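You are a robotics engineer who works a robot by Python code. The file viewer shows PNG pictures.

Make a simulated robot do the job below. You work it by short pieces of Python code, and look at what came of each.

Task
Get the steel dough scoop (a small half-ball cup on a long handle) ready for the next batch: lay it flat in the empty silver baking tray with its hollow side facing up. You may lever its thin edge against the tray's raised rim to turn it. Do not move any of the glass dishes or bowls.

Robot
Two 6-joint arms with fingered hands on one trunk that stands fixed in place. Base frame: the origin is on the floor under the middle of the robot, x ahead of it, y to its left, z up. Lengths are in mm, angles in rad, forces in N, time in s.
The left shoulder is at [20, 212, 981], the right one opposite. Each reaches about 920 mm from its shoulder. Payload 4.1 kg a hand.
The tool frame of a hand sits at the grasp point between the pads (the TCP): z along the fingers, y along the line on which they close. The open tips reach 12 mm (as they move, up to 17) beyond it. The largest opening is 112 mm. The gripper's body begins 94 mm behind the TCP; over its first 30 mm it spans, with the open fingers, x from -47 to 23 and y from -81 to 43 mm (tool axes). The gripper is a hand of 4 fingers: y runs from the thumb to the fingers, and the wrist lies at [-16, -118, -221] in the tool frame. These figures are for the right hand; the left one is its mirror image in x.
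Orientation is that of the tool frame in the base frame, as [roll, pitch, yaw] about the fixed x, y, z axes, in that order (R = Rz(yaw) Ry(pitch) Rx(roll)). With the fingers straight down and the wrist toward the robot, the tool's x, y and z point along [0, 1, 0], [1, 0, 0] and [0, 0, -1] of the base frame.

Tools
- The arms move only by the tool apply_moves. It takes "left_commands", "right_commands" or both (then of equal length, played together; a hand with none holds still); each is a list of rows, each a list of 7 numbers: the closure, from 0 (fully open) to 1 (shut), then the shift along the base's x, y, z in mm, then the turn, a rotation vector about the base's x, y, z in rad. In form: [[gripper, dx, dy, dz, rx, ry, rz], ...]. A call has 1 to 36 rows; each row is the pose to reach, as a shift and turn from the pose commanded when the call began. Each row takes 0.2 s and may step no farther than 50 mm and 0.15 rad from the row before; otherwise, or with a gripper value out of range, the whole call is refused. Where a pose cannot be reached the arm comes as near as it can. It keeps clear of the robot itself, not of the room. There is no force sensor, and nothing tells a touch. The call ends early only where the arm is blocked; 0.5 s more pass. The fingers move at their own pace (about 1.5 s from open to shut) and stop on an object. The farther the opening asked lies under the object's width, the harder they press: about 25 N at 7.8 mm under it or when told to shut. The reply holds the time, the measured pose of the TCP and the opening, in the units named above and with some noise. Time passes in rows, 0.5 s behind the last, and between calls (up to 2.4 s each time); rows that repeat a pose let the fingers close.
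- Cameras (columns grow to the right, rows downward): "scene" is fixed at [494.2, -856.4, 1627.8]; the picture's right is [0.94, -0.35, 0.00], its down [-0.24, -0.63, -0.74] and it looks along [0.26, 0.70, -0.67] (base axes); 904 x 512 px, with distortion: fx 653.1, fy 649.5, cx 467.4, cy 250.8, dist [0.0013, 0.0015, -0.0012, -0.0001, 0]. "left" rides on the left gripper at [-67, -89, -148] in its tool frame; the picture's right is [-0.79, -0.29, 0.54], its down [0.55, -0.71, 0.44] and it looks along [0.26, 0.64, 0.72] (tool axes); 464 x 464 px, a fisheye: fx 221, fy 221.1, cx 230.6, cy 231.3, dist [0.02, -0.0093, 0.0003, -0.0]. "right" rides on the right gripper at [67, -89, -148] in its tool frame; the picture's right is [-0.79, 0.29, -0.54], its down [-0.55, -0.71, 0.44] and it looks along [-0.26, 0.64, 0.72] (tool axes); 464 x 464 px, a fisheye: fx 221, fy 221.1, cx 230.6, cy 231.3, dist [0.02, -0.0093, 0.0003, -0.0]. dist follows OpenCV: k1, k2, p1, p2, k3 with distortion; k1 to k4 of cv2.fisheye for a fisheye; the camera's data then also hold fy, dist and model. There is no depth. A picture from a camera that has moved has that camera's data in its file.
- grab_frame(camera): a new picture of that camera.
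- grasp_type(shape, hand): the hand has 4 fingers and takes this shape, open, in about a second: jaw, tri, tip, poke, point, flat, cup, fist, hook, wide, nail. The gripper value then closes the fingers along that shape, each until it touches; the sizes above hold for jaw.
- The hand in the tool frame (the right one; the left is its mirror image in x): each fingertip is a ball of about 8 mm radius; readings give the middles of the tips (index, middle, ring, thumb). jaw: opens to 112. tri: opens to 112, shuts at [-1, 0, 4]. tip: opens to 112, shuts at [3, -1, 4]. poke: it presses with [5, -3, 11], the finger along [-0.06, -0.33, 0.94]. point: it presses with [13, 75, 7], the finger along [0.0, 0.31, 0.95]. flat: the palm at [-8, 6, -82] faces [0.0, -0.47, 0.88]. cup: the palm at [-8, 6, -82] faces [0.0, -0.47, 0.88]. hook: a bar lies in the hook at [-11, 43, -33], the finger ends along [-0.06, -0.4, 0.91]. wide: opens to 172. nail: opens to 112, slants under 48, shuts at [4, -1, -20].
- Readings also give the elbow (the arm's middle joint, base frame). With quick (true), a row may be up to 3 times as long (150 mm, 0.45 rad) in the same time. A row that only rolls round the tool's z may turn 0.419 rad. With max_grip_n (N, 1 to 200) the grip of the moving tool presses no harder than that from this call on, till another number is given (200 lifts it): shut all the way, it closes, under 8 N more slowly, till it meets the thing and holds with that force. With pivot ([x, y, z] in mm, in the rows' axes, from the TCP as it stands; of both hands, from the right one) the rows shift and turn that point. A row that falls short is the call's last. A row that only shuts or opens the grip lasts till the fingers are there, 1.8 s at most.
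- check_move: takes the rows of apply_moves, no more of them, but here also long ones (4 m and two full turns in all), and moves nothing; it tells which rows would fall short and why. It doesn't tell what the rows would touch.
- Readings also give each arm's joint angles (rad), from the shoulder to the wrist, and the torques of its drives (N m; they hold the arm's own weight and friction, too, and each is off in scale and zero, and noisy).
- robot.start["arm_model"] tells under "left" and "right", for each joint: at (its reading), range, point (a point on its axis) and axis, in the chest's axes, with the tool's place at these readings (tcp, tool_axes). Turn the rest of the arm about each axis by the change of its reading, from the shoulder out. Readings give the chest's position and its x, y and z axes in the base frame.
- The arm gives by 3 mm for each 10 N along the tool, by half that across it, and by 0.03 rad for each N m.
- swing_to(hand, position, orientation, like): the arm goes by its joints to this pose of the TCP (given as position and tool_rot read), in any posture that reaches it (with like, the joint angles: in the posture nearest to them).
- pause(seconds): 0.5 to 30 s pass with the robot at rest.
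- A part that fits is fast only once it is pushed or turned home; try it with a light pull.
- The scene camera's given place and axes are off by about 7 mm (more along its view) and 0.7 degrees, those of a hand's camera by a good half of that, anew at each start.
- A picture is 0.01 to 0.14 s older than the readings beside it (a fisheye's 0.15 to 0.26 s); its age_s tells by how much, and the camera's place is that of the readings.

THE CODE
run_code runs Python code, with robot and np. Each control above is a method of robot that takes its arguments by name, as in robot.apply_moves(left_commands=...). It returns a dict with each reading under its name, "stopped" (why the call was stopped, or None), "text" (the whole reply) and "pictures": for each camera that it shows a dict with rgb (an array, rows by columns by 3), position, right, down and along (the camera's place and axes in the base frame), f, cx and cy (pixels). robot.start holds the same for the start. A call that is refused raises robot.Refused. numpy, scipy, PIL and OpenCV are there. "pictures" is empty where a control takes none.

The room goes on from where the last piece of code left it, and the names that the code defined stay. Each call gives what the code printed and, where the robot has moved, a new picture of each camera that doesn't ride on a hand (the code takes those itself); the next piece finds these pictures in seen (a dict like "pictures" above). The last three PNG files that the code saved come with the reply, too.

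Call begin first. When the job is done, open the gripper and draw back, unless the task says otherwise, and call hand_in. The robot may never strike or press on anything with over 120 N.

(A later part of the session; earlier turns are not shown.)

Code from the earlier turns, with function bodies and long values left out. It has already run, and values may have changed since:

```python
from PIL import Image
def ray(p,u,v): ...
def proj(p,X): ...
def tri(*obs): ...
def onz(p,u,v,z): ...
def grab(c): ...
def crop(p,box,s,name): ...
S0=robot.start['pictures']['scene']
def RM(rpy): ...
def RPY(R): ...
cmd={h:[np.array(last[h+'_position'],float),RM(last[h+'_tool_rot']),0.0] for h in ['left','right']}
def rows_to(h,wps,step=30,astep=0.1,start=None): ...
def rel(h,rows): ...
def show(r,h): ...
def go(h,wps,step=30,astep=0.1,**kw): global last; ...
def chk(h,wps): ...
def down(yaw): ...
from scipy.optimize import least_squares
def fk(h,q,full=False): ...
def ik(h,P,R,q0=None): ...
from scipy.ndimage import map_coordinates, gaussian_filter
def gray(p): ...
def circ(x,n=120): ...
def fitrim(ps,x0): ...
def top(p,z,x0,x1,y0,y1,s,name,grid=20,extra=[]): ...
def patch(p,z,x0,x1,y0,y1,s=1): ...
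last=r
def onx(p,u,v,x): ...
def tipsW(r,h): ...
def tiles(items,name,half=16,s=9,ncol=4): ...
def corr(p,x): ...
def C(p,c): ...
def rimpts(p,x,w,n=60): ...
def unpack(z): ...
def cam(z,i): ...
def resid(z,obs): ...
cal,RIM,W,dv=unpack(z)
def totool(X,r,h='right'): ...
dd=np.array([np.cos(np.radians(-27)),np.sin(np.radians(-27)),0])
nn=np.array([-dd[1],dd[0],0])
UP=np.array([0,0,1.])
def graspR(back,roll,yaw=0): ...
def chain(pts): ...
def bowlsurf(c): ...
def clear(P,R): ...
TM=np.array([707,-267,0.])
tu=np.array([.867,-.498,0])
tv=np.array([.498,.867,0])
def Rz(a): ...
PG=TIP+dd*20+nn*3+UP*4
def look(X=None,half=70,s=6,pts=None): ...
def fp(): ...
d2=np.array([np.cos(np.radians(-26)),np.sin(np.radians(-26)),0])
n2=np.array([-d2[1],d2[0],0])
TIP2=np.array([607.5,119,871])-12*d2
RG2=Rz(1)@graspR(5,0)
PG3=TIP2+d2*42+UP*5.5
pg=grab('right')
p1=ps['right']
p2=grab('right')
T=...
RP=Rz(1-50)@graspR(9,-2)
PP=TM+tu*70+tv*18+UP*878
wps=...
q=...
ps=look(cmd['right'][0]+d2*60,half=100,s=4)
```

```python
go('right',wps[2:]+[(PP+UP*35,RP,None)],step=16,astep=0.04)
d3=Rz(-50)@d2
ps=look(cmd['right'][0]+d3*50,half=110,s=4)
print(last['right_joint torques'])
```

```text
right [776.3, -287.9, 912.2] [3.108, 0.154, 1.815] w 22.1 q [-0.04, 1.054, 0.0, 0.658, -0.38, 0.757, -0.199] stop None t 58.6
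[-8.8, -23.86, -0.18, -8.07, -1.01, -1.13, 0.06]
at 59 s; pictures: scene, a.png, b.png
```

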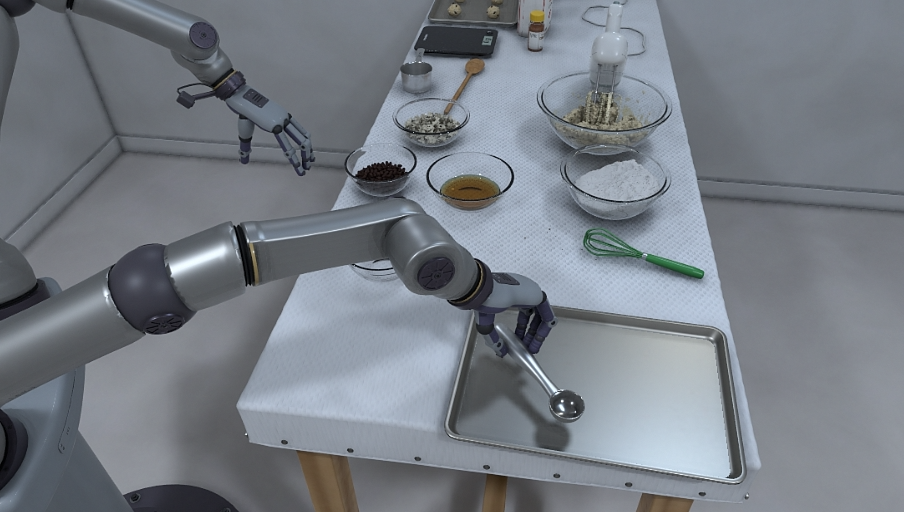

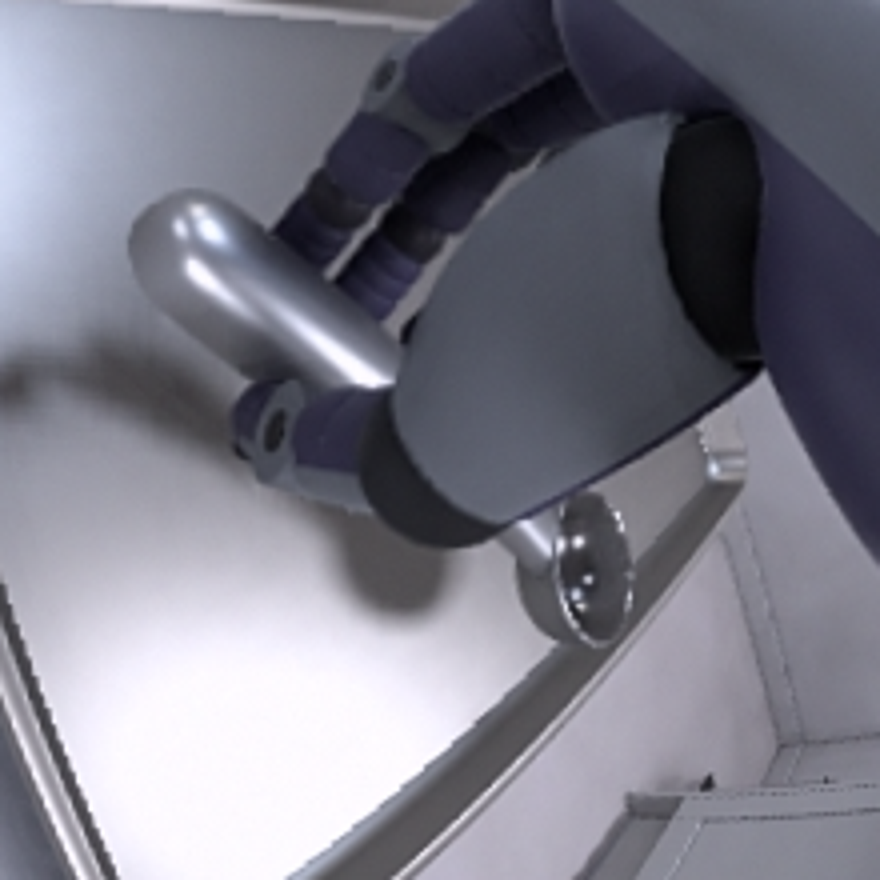

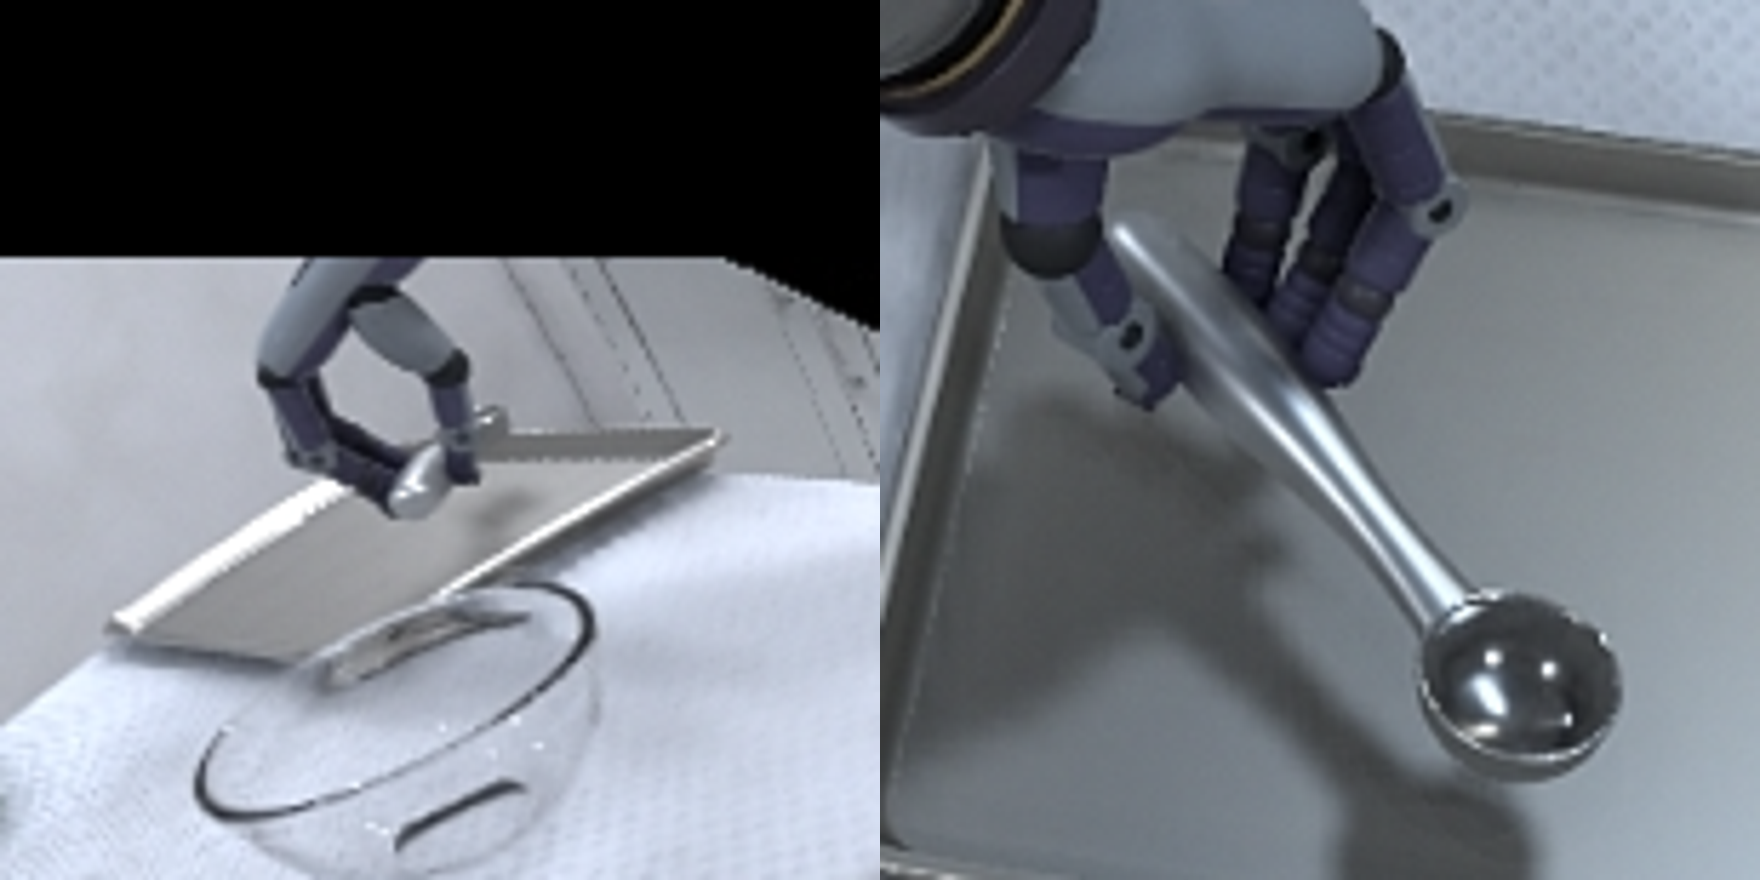

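```python
u,v=proj(ps['right'],cmd['right'][0]+d3*50)[0];u0,v0=int(u)-110,int(v)-110
cup=tri((ps['right'],u0+594/4-.5,v0+569/4-.5),(ps['scene'],567.5,403.5));print('cup',cup,(cup[0]-TM)@tu,(cup[0]-TM)@tv)
PP2=PP+tv*6
go('right',[(PP2+UP*10,None,None)],step=6)
print(last['right_joint torques'])
for dz in [6,3,1,-1]:
    go('right',[(PP2+UP*dz,None,None)],step=4);print(dz,last['right_joint torques'])
ps=look(cmd['right'][0]+d3*50,half=110,s=4)
```

```text
cup (array([ 804.9, -410. ,  909.1]), [0.8, 0.8]) 156.0933 -75.22680000000001
right [780.3, -281.3, 887.5] [3.107, 0.152, 1.814] w 22.1 q [-0.035, 1.073, 0.0, 0.714, -0.41, 0.686, -0.159] stop None t 59.8
[-9.03, -25.01, -0.16, -7.85, -1.03, -1.18, 0.06]
right [780.1, -281.4, 882.9] [3.107, 0.155, 1.813] w 22.2 q [-0.033, 1.073, 0.0, 0.73, -0.417, 0.67, -0.152] stop None t 60.4
6 [-8.75, -24.2, -0.1, -7.45, -0.95, -1.08, 0.13]
right [779.5, -281.4, 881.4] [3.107, 0.156, 1.814] w 22.2 q [-0.031, 1.079, 0.0, 0.726, -0.419, 0.668, -0.154] stop None t 61.1
3 [-8.57, -24.15, -0.28, -7.43, -0.92, -1.02, 0.15]
right [782.1, -281.5, 879.0] [3.107, 0.156, 1.814] w 22.2 q [-0.031, 1.08, 0.0, 0.73, -0.421, 0.663, -0.152] stop None t 61.5
1 [-8.12, -23.46, -0.21, -7.29, -0.89, -0.99, 0.16]
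right [781.8, -281.4, 878.5] [3.104, 0.162, 1.814] w 22.5 q [-0.031, 1.075, 0.0, 0.749, -0.429, 0.649, -0.143] stop None t 61.9
-1 [-7.37, -20.63, -0.15, -5.39, -0.51, -0.24, 0.16]
at 62 s; pictures: scene, a.png, b.png
```

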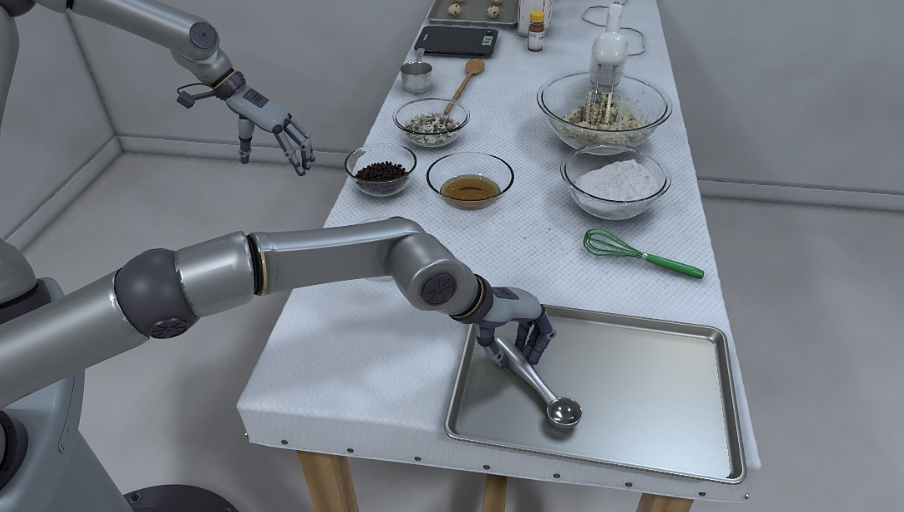

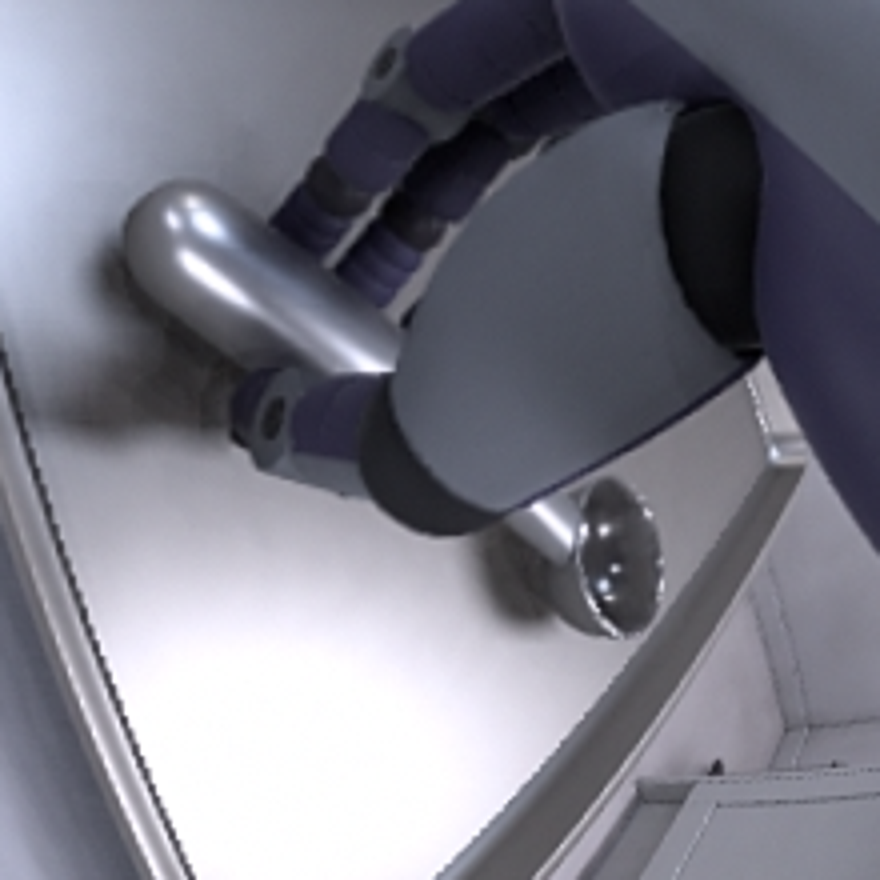

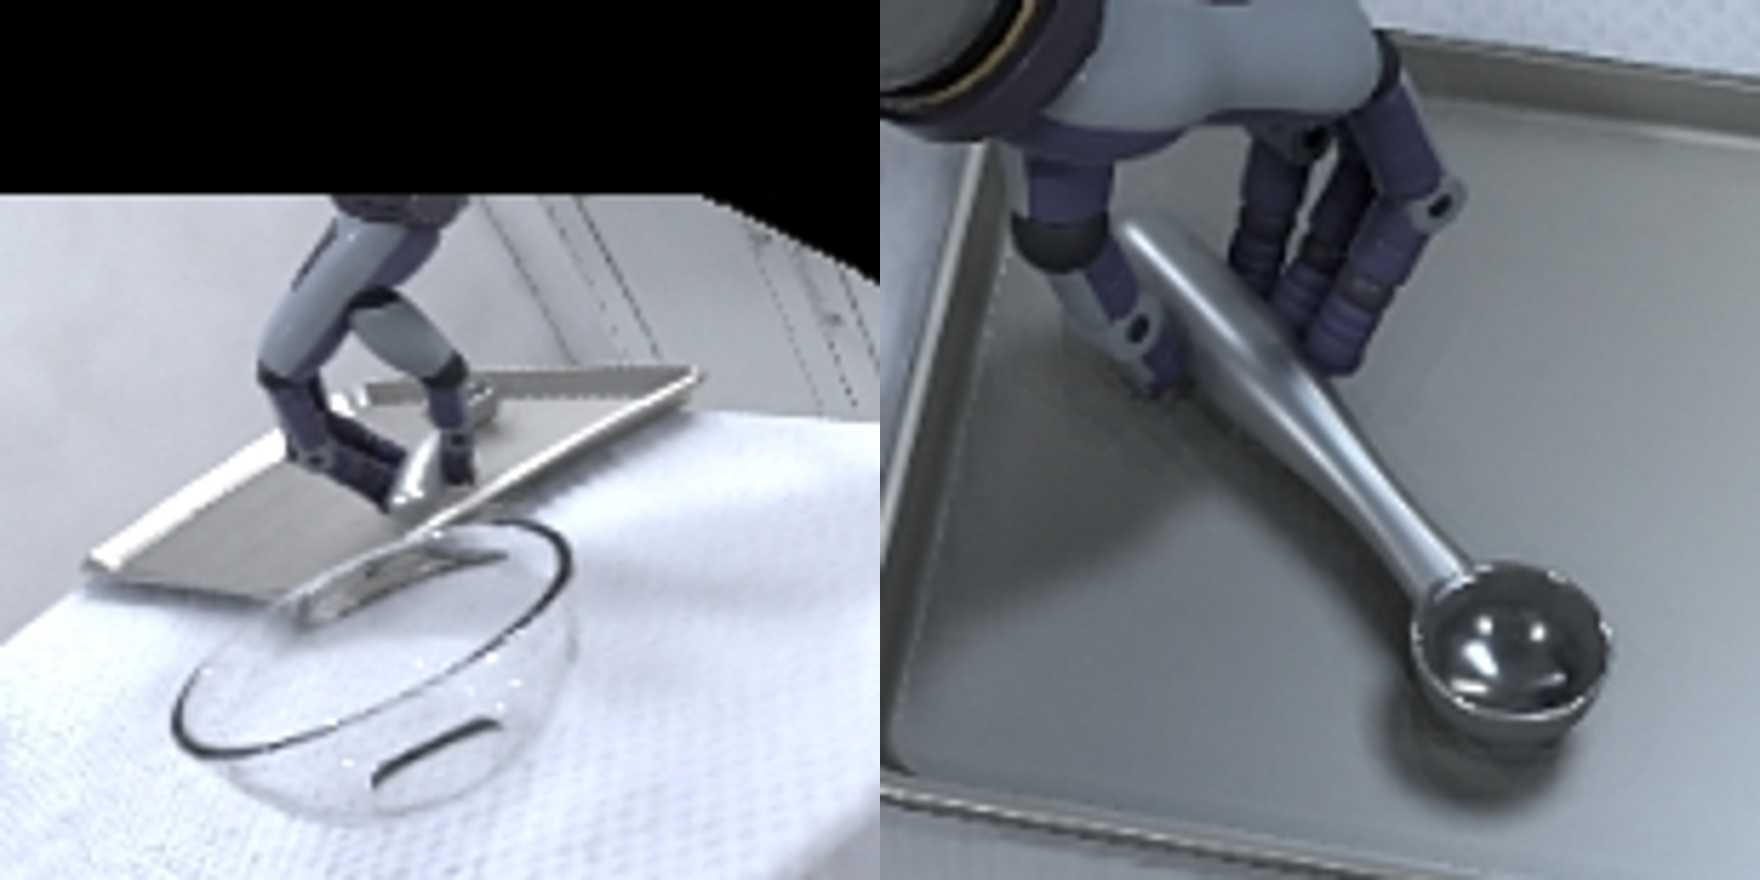

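```python
go('right',[(PP2+UP*1.2,None,1.0)],max_grip_n=7)
go('right',[(None,None,g) for g in [0.84,0.80,0.77,0.74,0.70,0.66,0.62,0.62,0.62]])
print(last['right_joint torques'])
go('right',[(PP2+UP*30-np.array([3,0,0]),None,None)],step=8)
robot.pause(seconds=1.5)
ps=look(PP2+d3*50,half=110,s=4)
```

```text
right [781.8, -281.4, 878.6] [3.107, 0.157, 1.813] w 23.0 q [-0.031, 1.079, 0.0, 0.733, -0.421, 0.661, -0.15] stop None t 62.6
right [781.6, -281.3, 878.6] [3.109, 0.155, 1.814] w 42.9 q [-0.031, 1.079, 0.0, 0.733, -0.419, 0.661, -0.152] stop None t 65.3
[-8.57, -23.56, -0.2, -7.53, -0.84, -0.97, 0.05]
right [777.2, -281.1, 907.6] [3.106, 0.156, 1.812] w 42.5 q [-0.047, 1.059, 0.0, 0.679, -0.398, 0.737, -0.173] stop None t 66.6
at 68 s; pictures: scene, a.png, b.png
```

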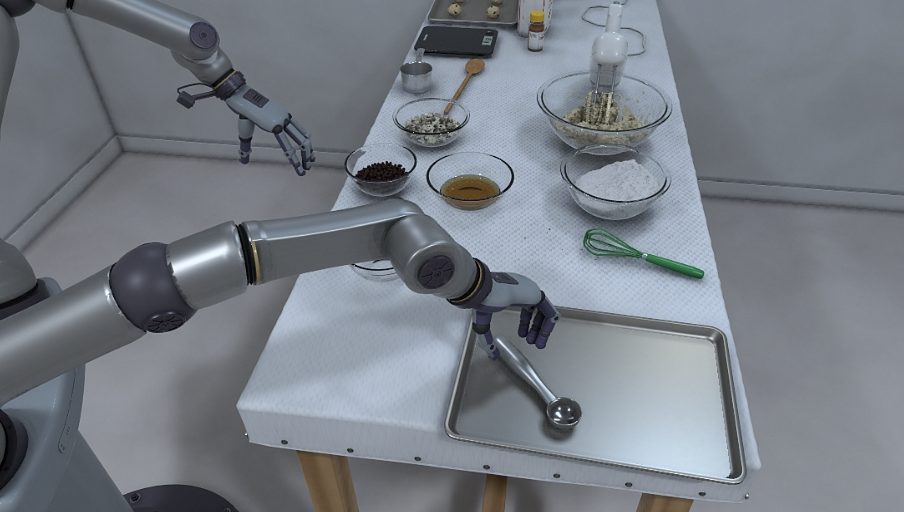

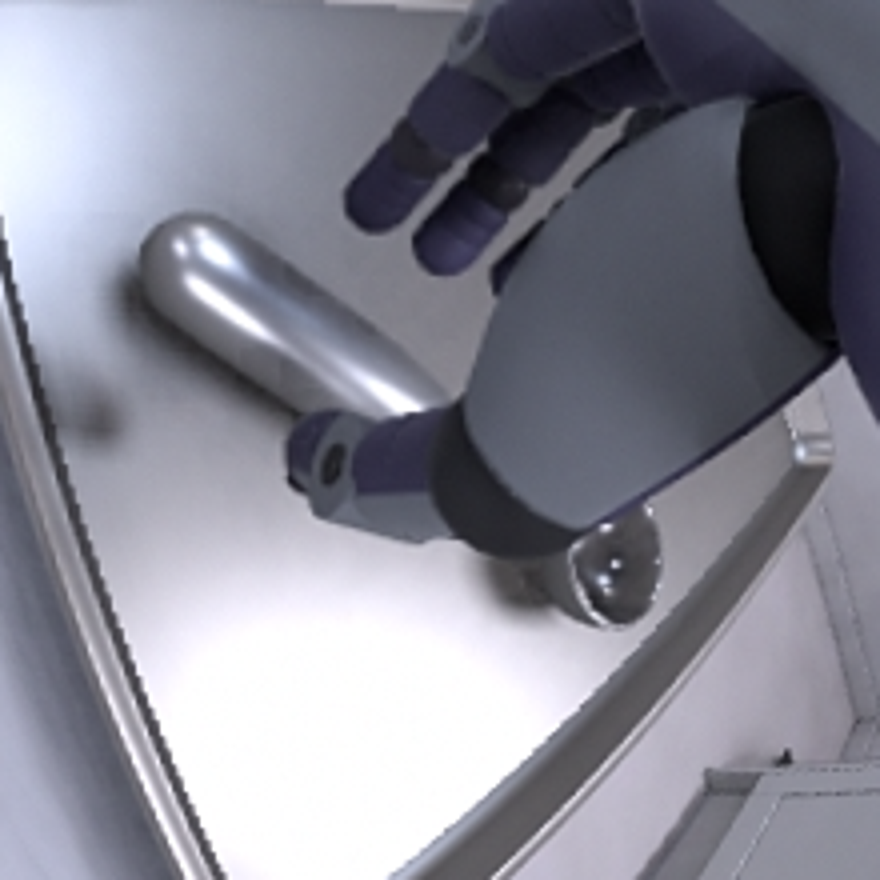

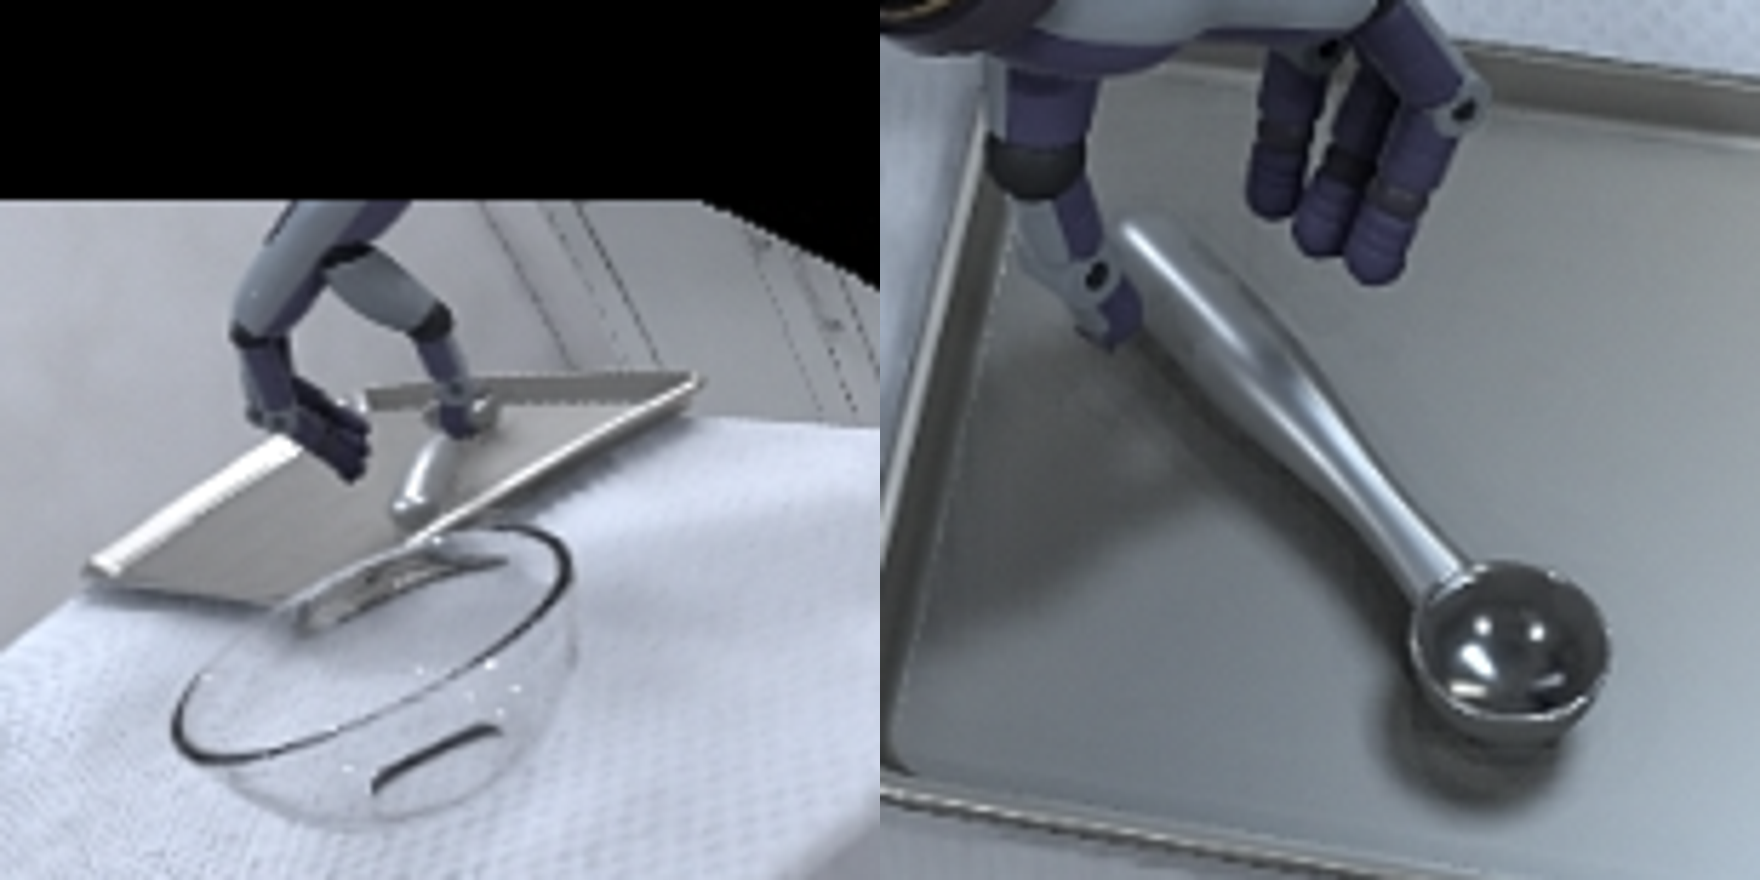

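```python
go('right',[(np.array([745,-280,950]),None,None),(np.array([700,-300,975]),None,0.3)],step=15)
Rv=C(grab('right'),'right')
go('right',[(np.array([600,-300,1080]),down(0.0),0.0),(np.array([470,-290,1180]),down(-0.15),0.0)],step=30,max_grip_n=200)
go('left',[([500,330,1000],None,0),([460,300,1130],down(-0.3),0)])
robot.pause(seconds=3)
Sraw=grab('scene');SE=C(Sraw,'scene')
crop(SE,(540,388,590,438),16,'a.png')
u,v=proj(Rv,[808,-403,879])[0];print(u,v);crop(Rv,(int(u)-25,int(v)-25,int(u)+25,int(v)+25),16,'b.png')
df=np.abs(gaussian_filter(gray(Sraw),1)-gaussian_filter(gray(S0),1))
Image.fromarray(np.clip(df*5,0,255).astype(np.uint8)).save('c.png')
```

```text
right [701.8, -300.0, 973.8] [3.106, 0.156, 1.812] w 77.9 q [-0.058, 0.693, 0.0, 1.216, -0.506, 0.585, -0.037] stop None t 70.1
right [469.7, -290.5, 1180.9] [3.135, -0.002, 1.419] w 109.9 q [-0.361, 0.028, 0.0, 1.635, -0.682, 1.047, 0.613] stop None t 72.6
left [460.3, 299.2, 1131.2] [3.14, -0.001, 1.273] w 111.7 q [-0.175, 0.016, 0.0, 1.656, -0.269, 0.89, -0.127] stop None t 74.9
261.2349491539838 292.34194340533895
at 78 s; pictures: scene, a.png, b.png, c.png
```

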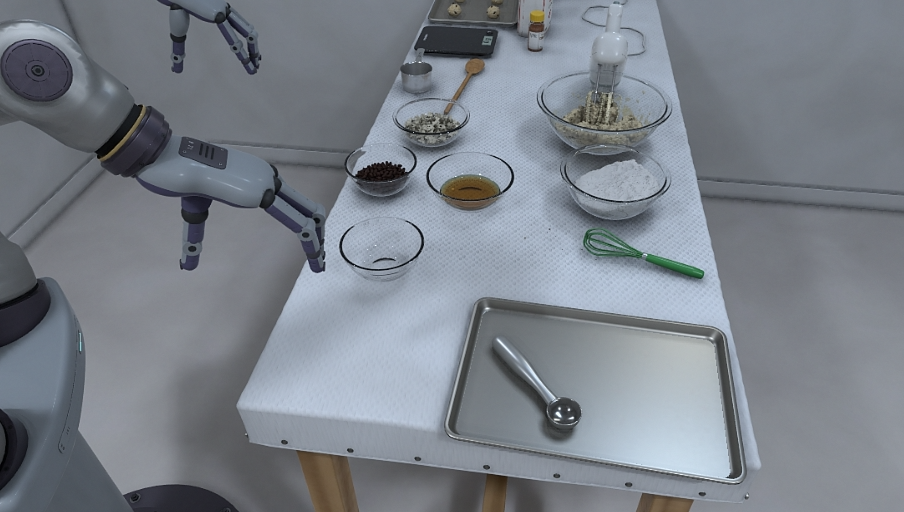

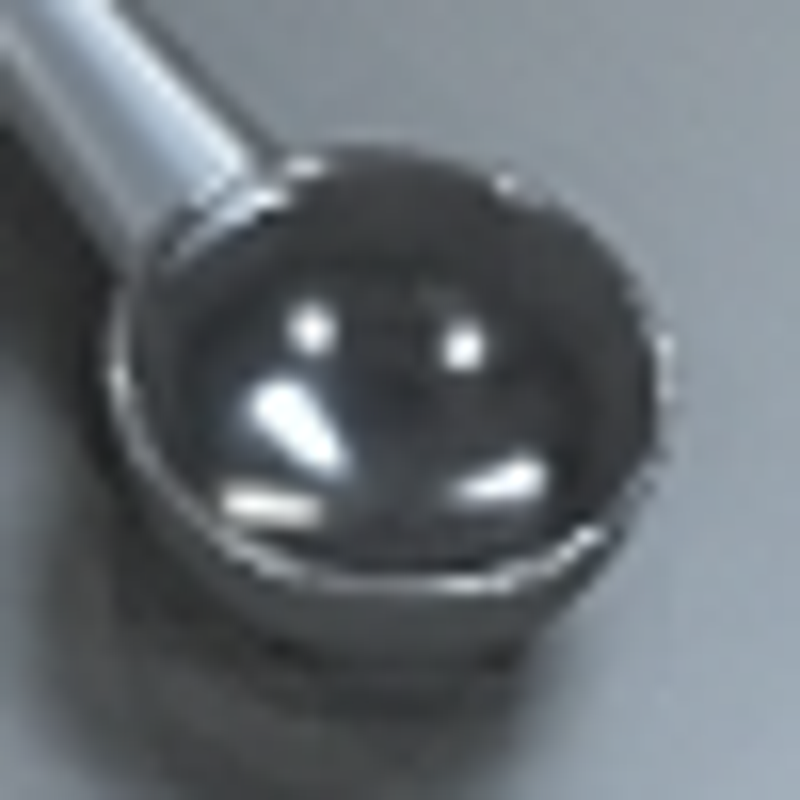

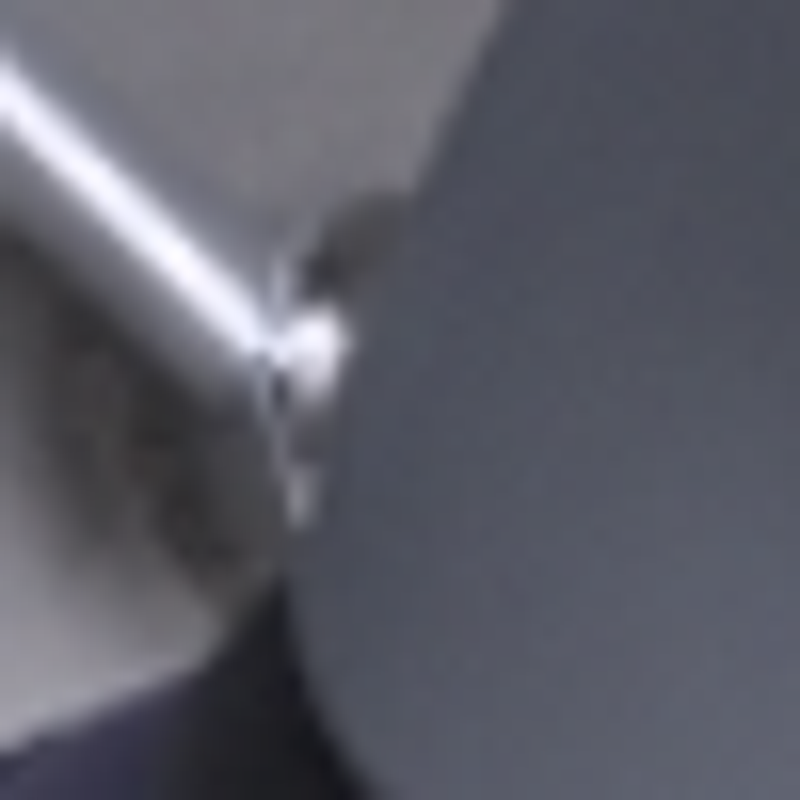

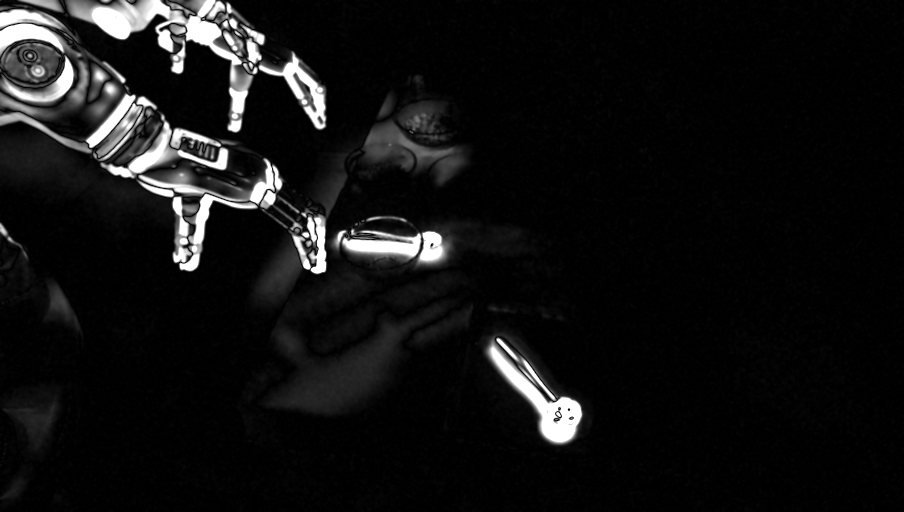

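```python
pts=np.array([(118,370),(150,460),(260,555),(400,585),(490,582),(590,540),(645,470),(667,370),(620,255),(510,180),(400,148),(310,160),(150,260)])/16+np.array([540,388])-.5
def f(x):
    n=np.array([x[2],x[3],1.]);n/=np.linalg.norm(n);c=np.array([x[0],x[1],880.]);o=[]
    for u,v in pts:
        a,d=ray(SE,u,v);X=a+d*((c-a)@n)/(d@n);o.append(np.linalg.norm(X-c)-x[4])
    return o
s=least_squares(f,[808,-403,0,0,22]);print(s.x,'tilt deg',np.degrees(np.arctan(np.hypot(*s.x[2:4]))),np.std(s.fun))
print(fitrim([C(S0,'scene')],RIM[0])[0],fitrim([SE],RIM[0])[0])
```

```text
[ 808.672 -400.231   -0.045    0.07    23.213] tilt deg 4.760591160254301 0.24741919090274156
[657.6  -8.7 916.3  69.2] [658.   -7.3 915.1  69.3]
at 78 s; pictures: none, as the robot has not moved
```

Request:
hand_in()

```text
Handed in.
```

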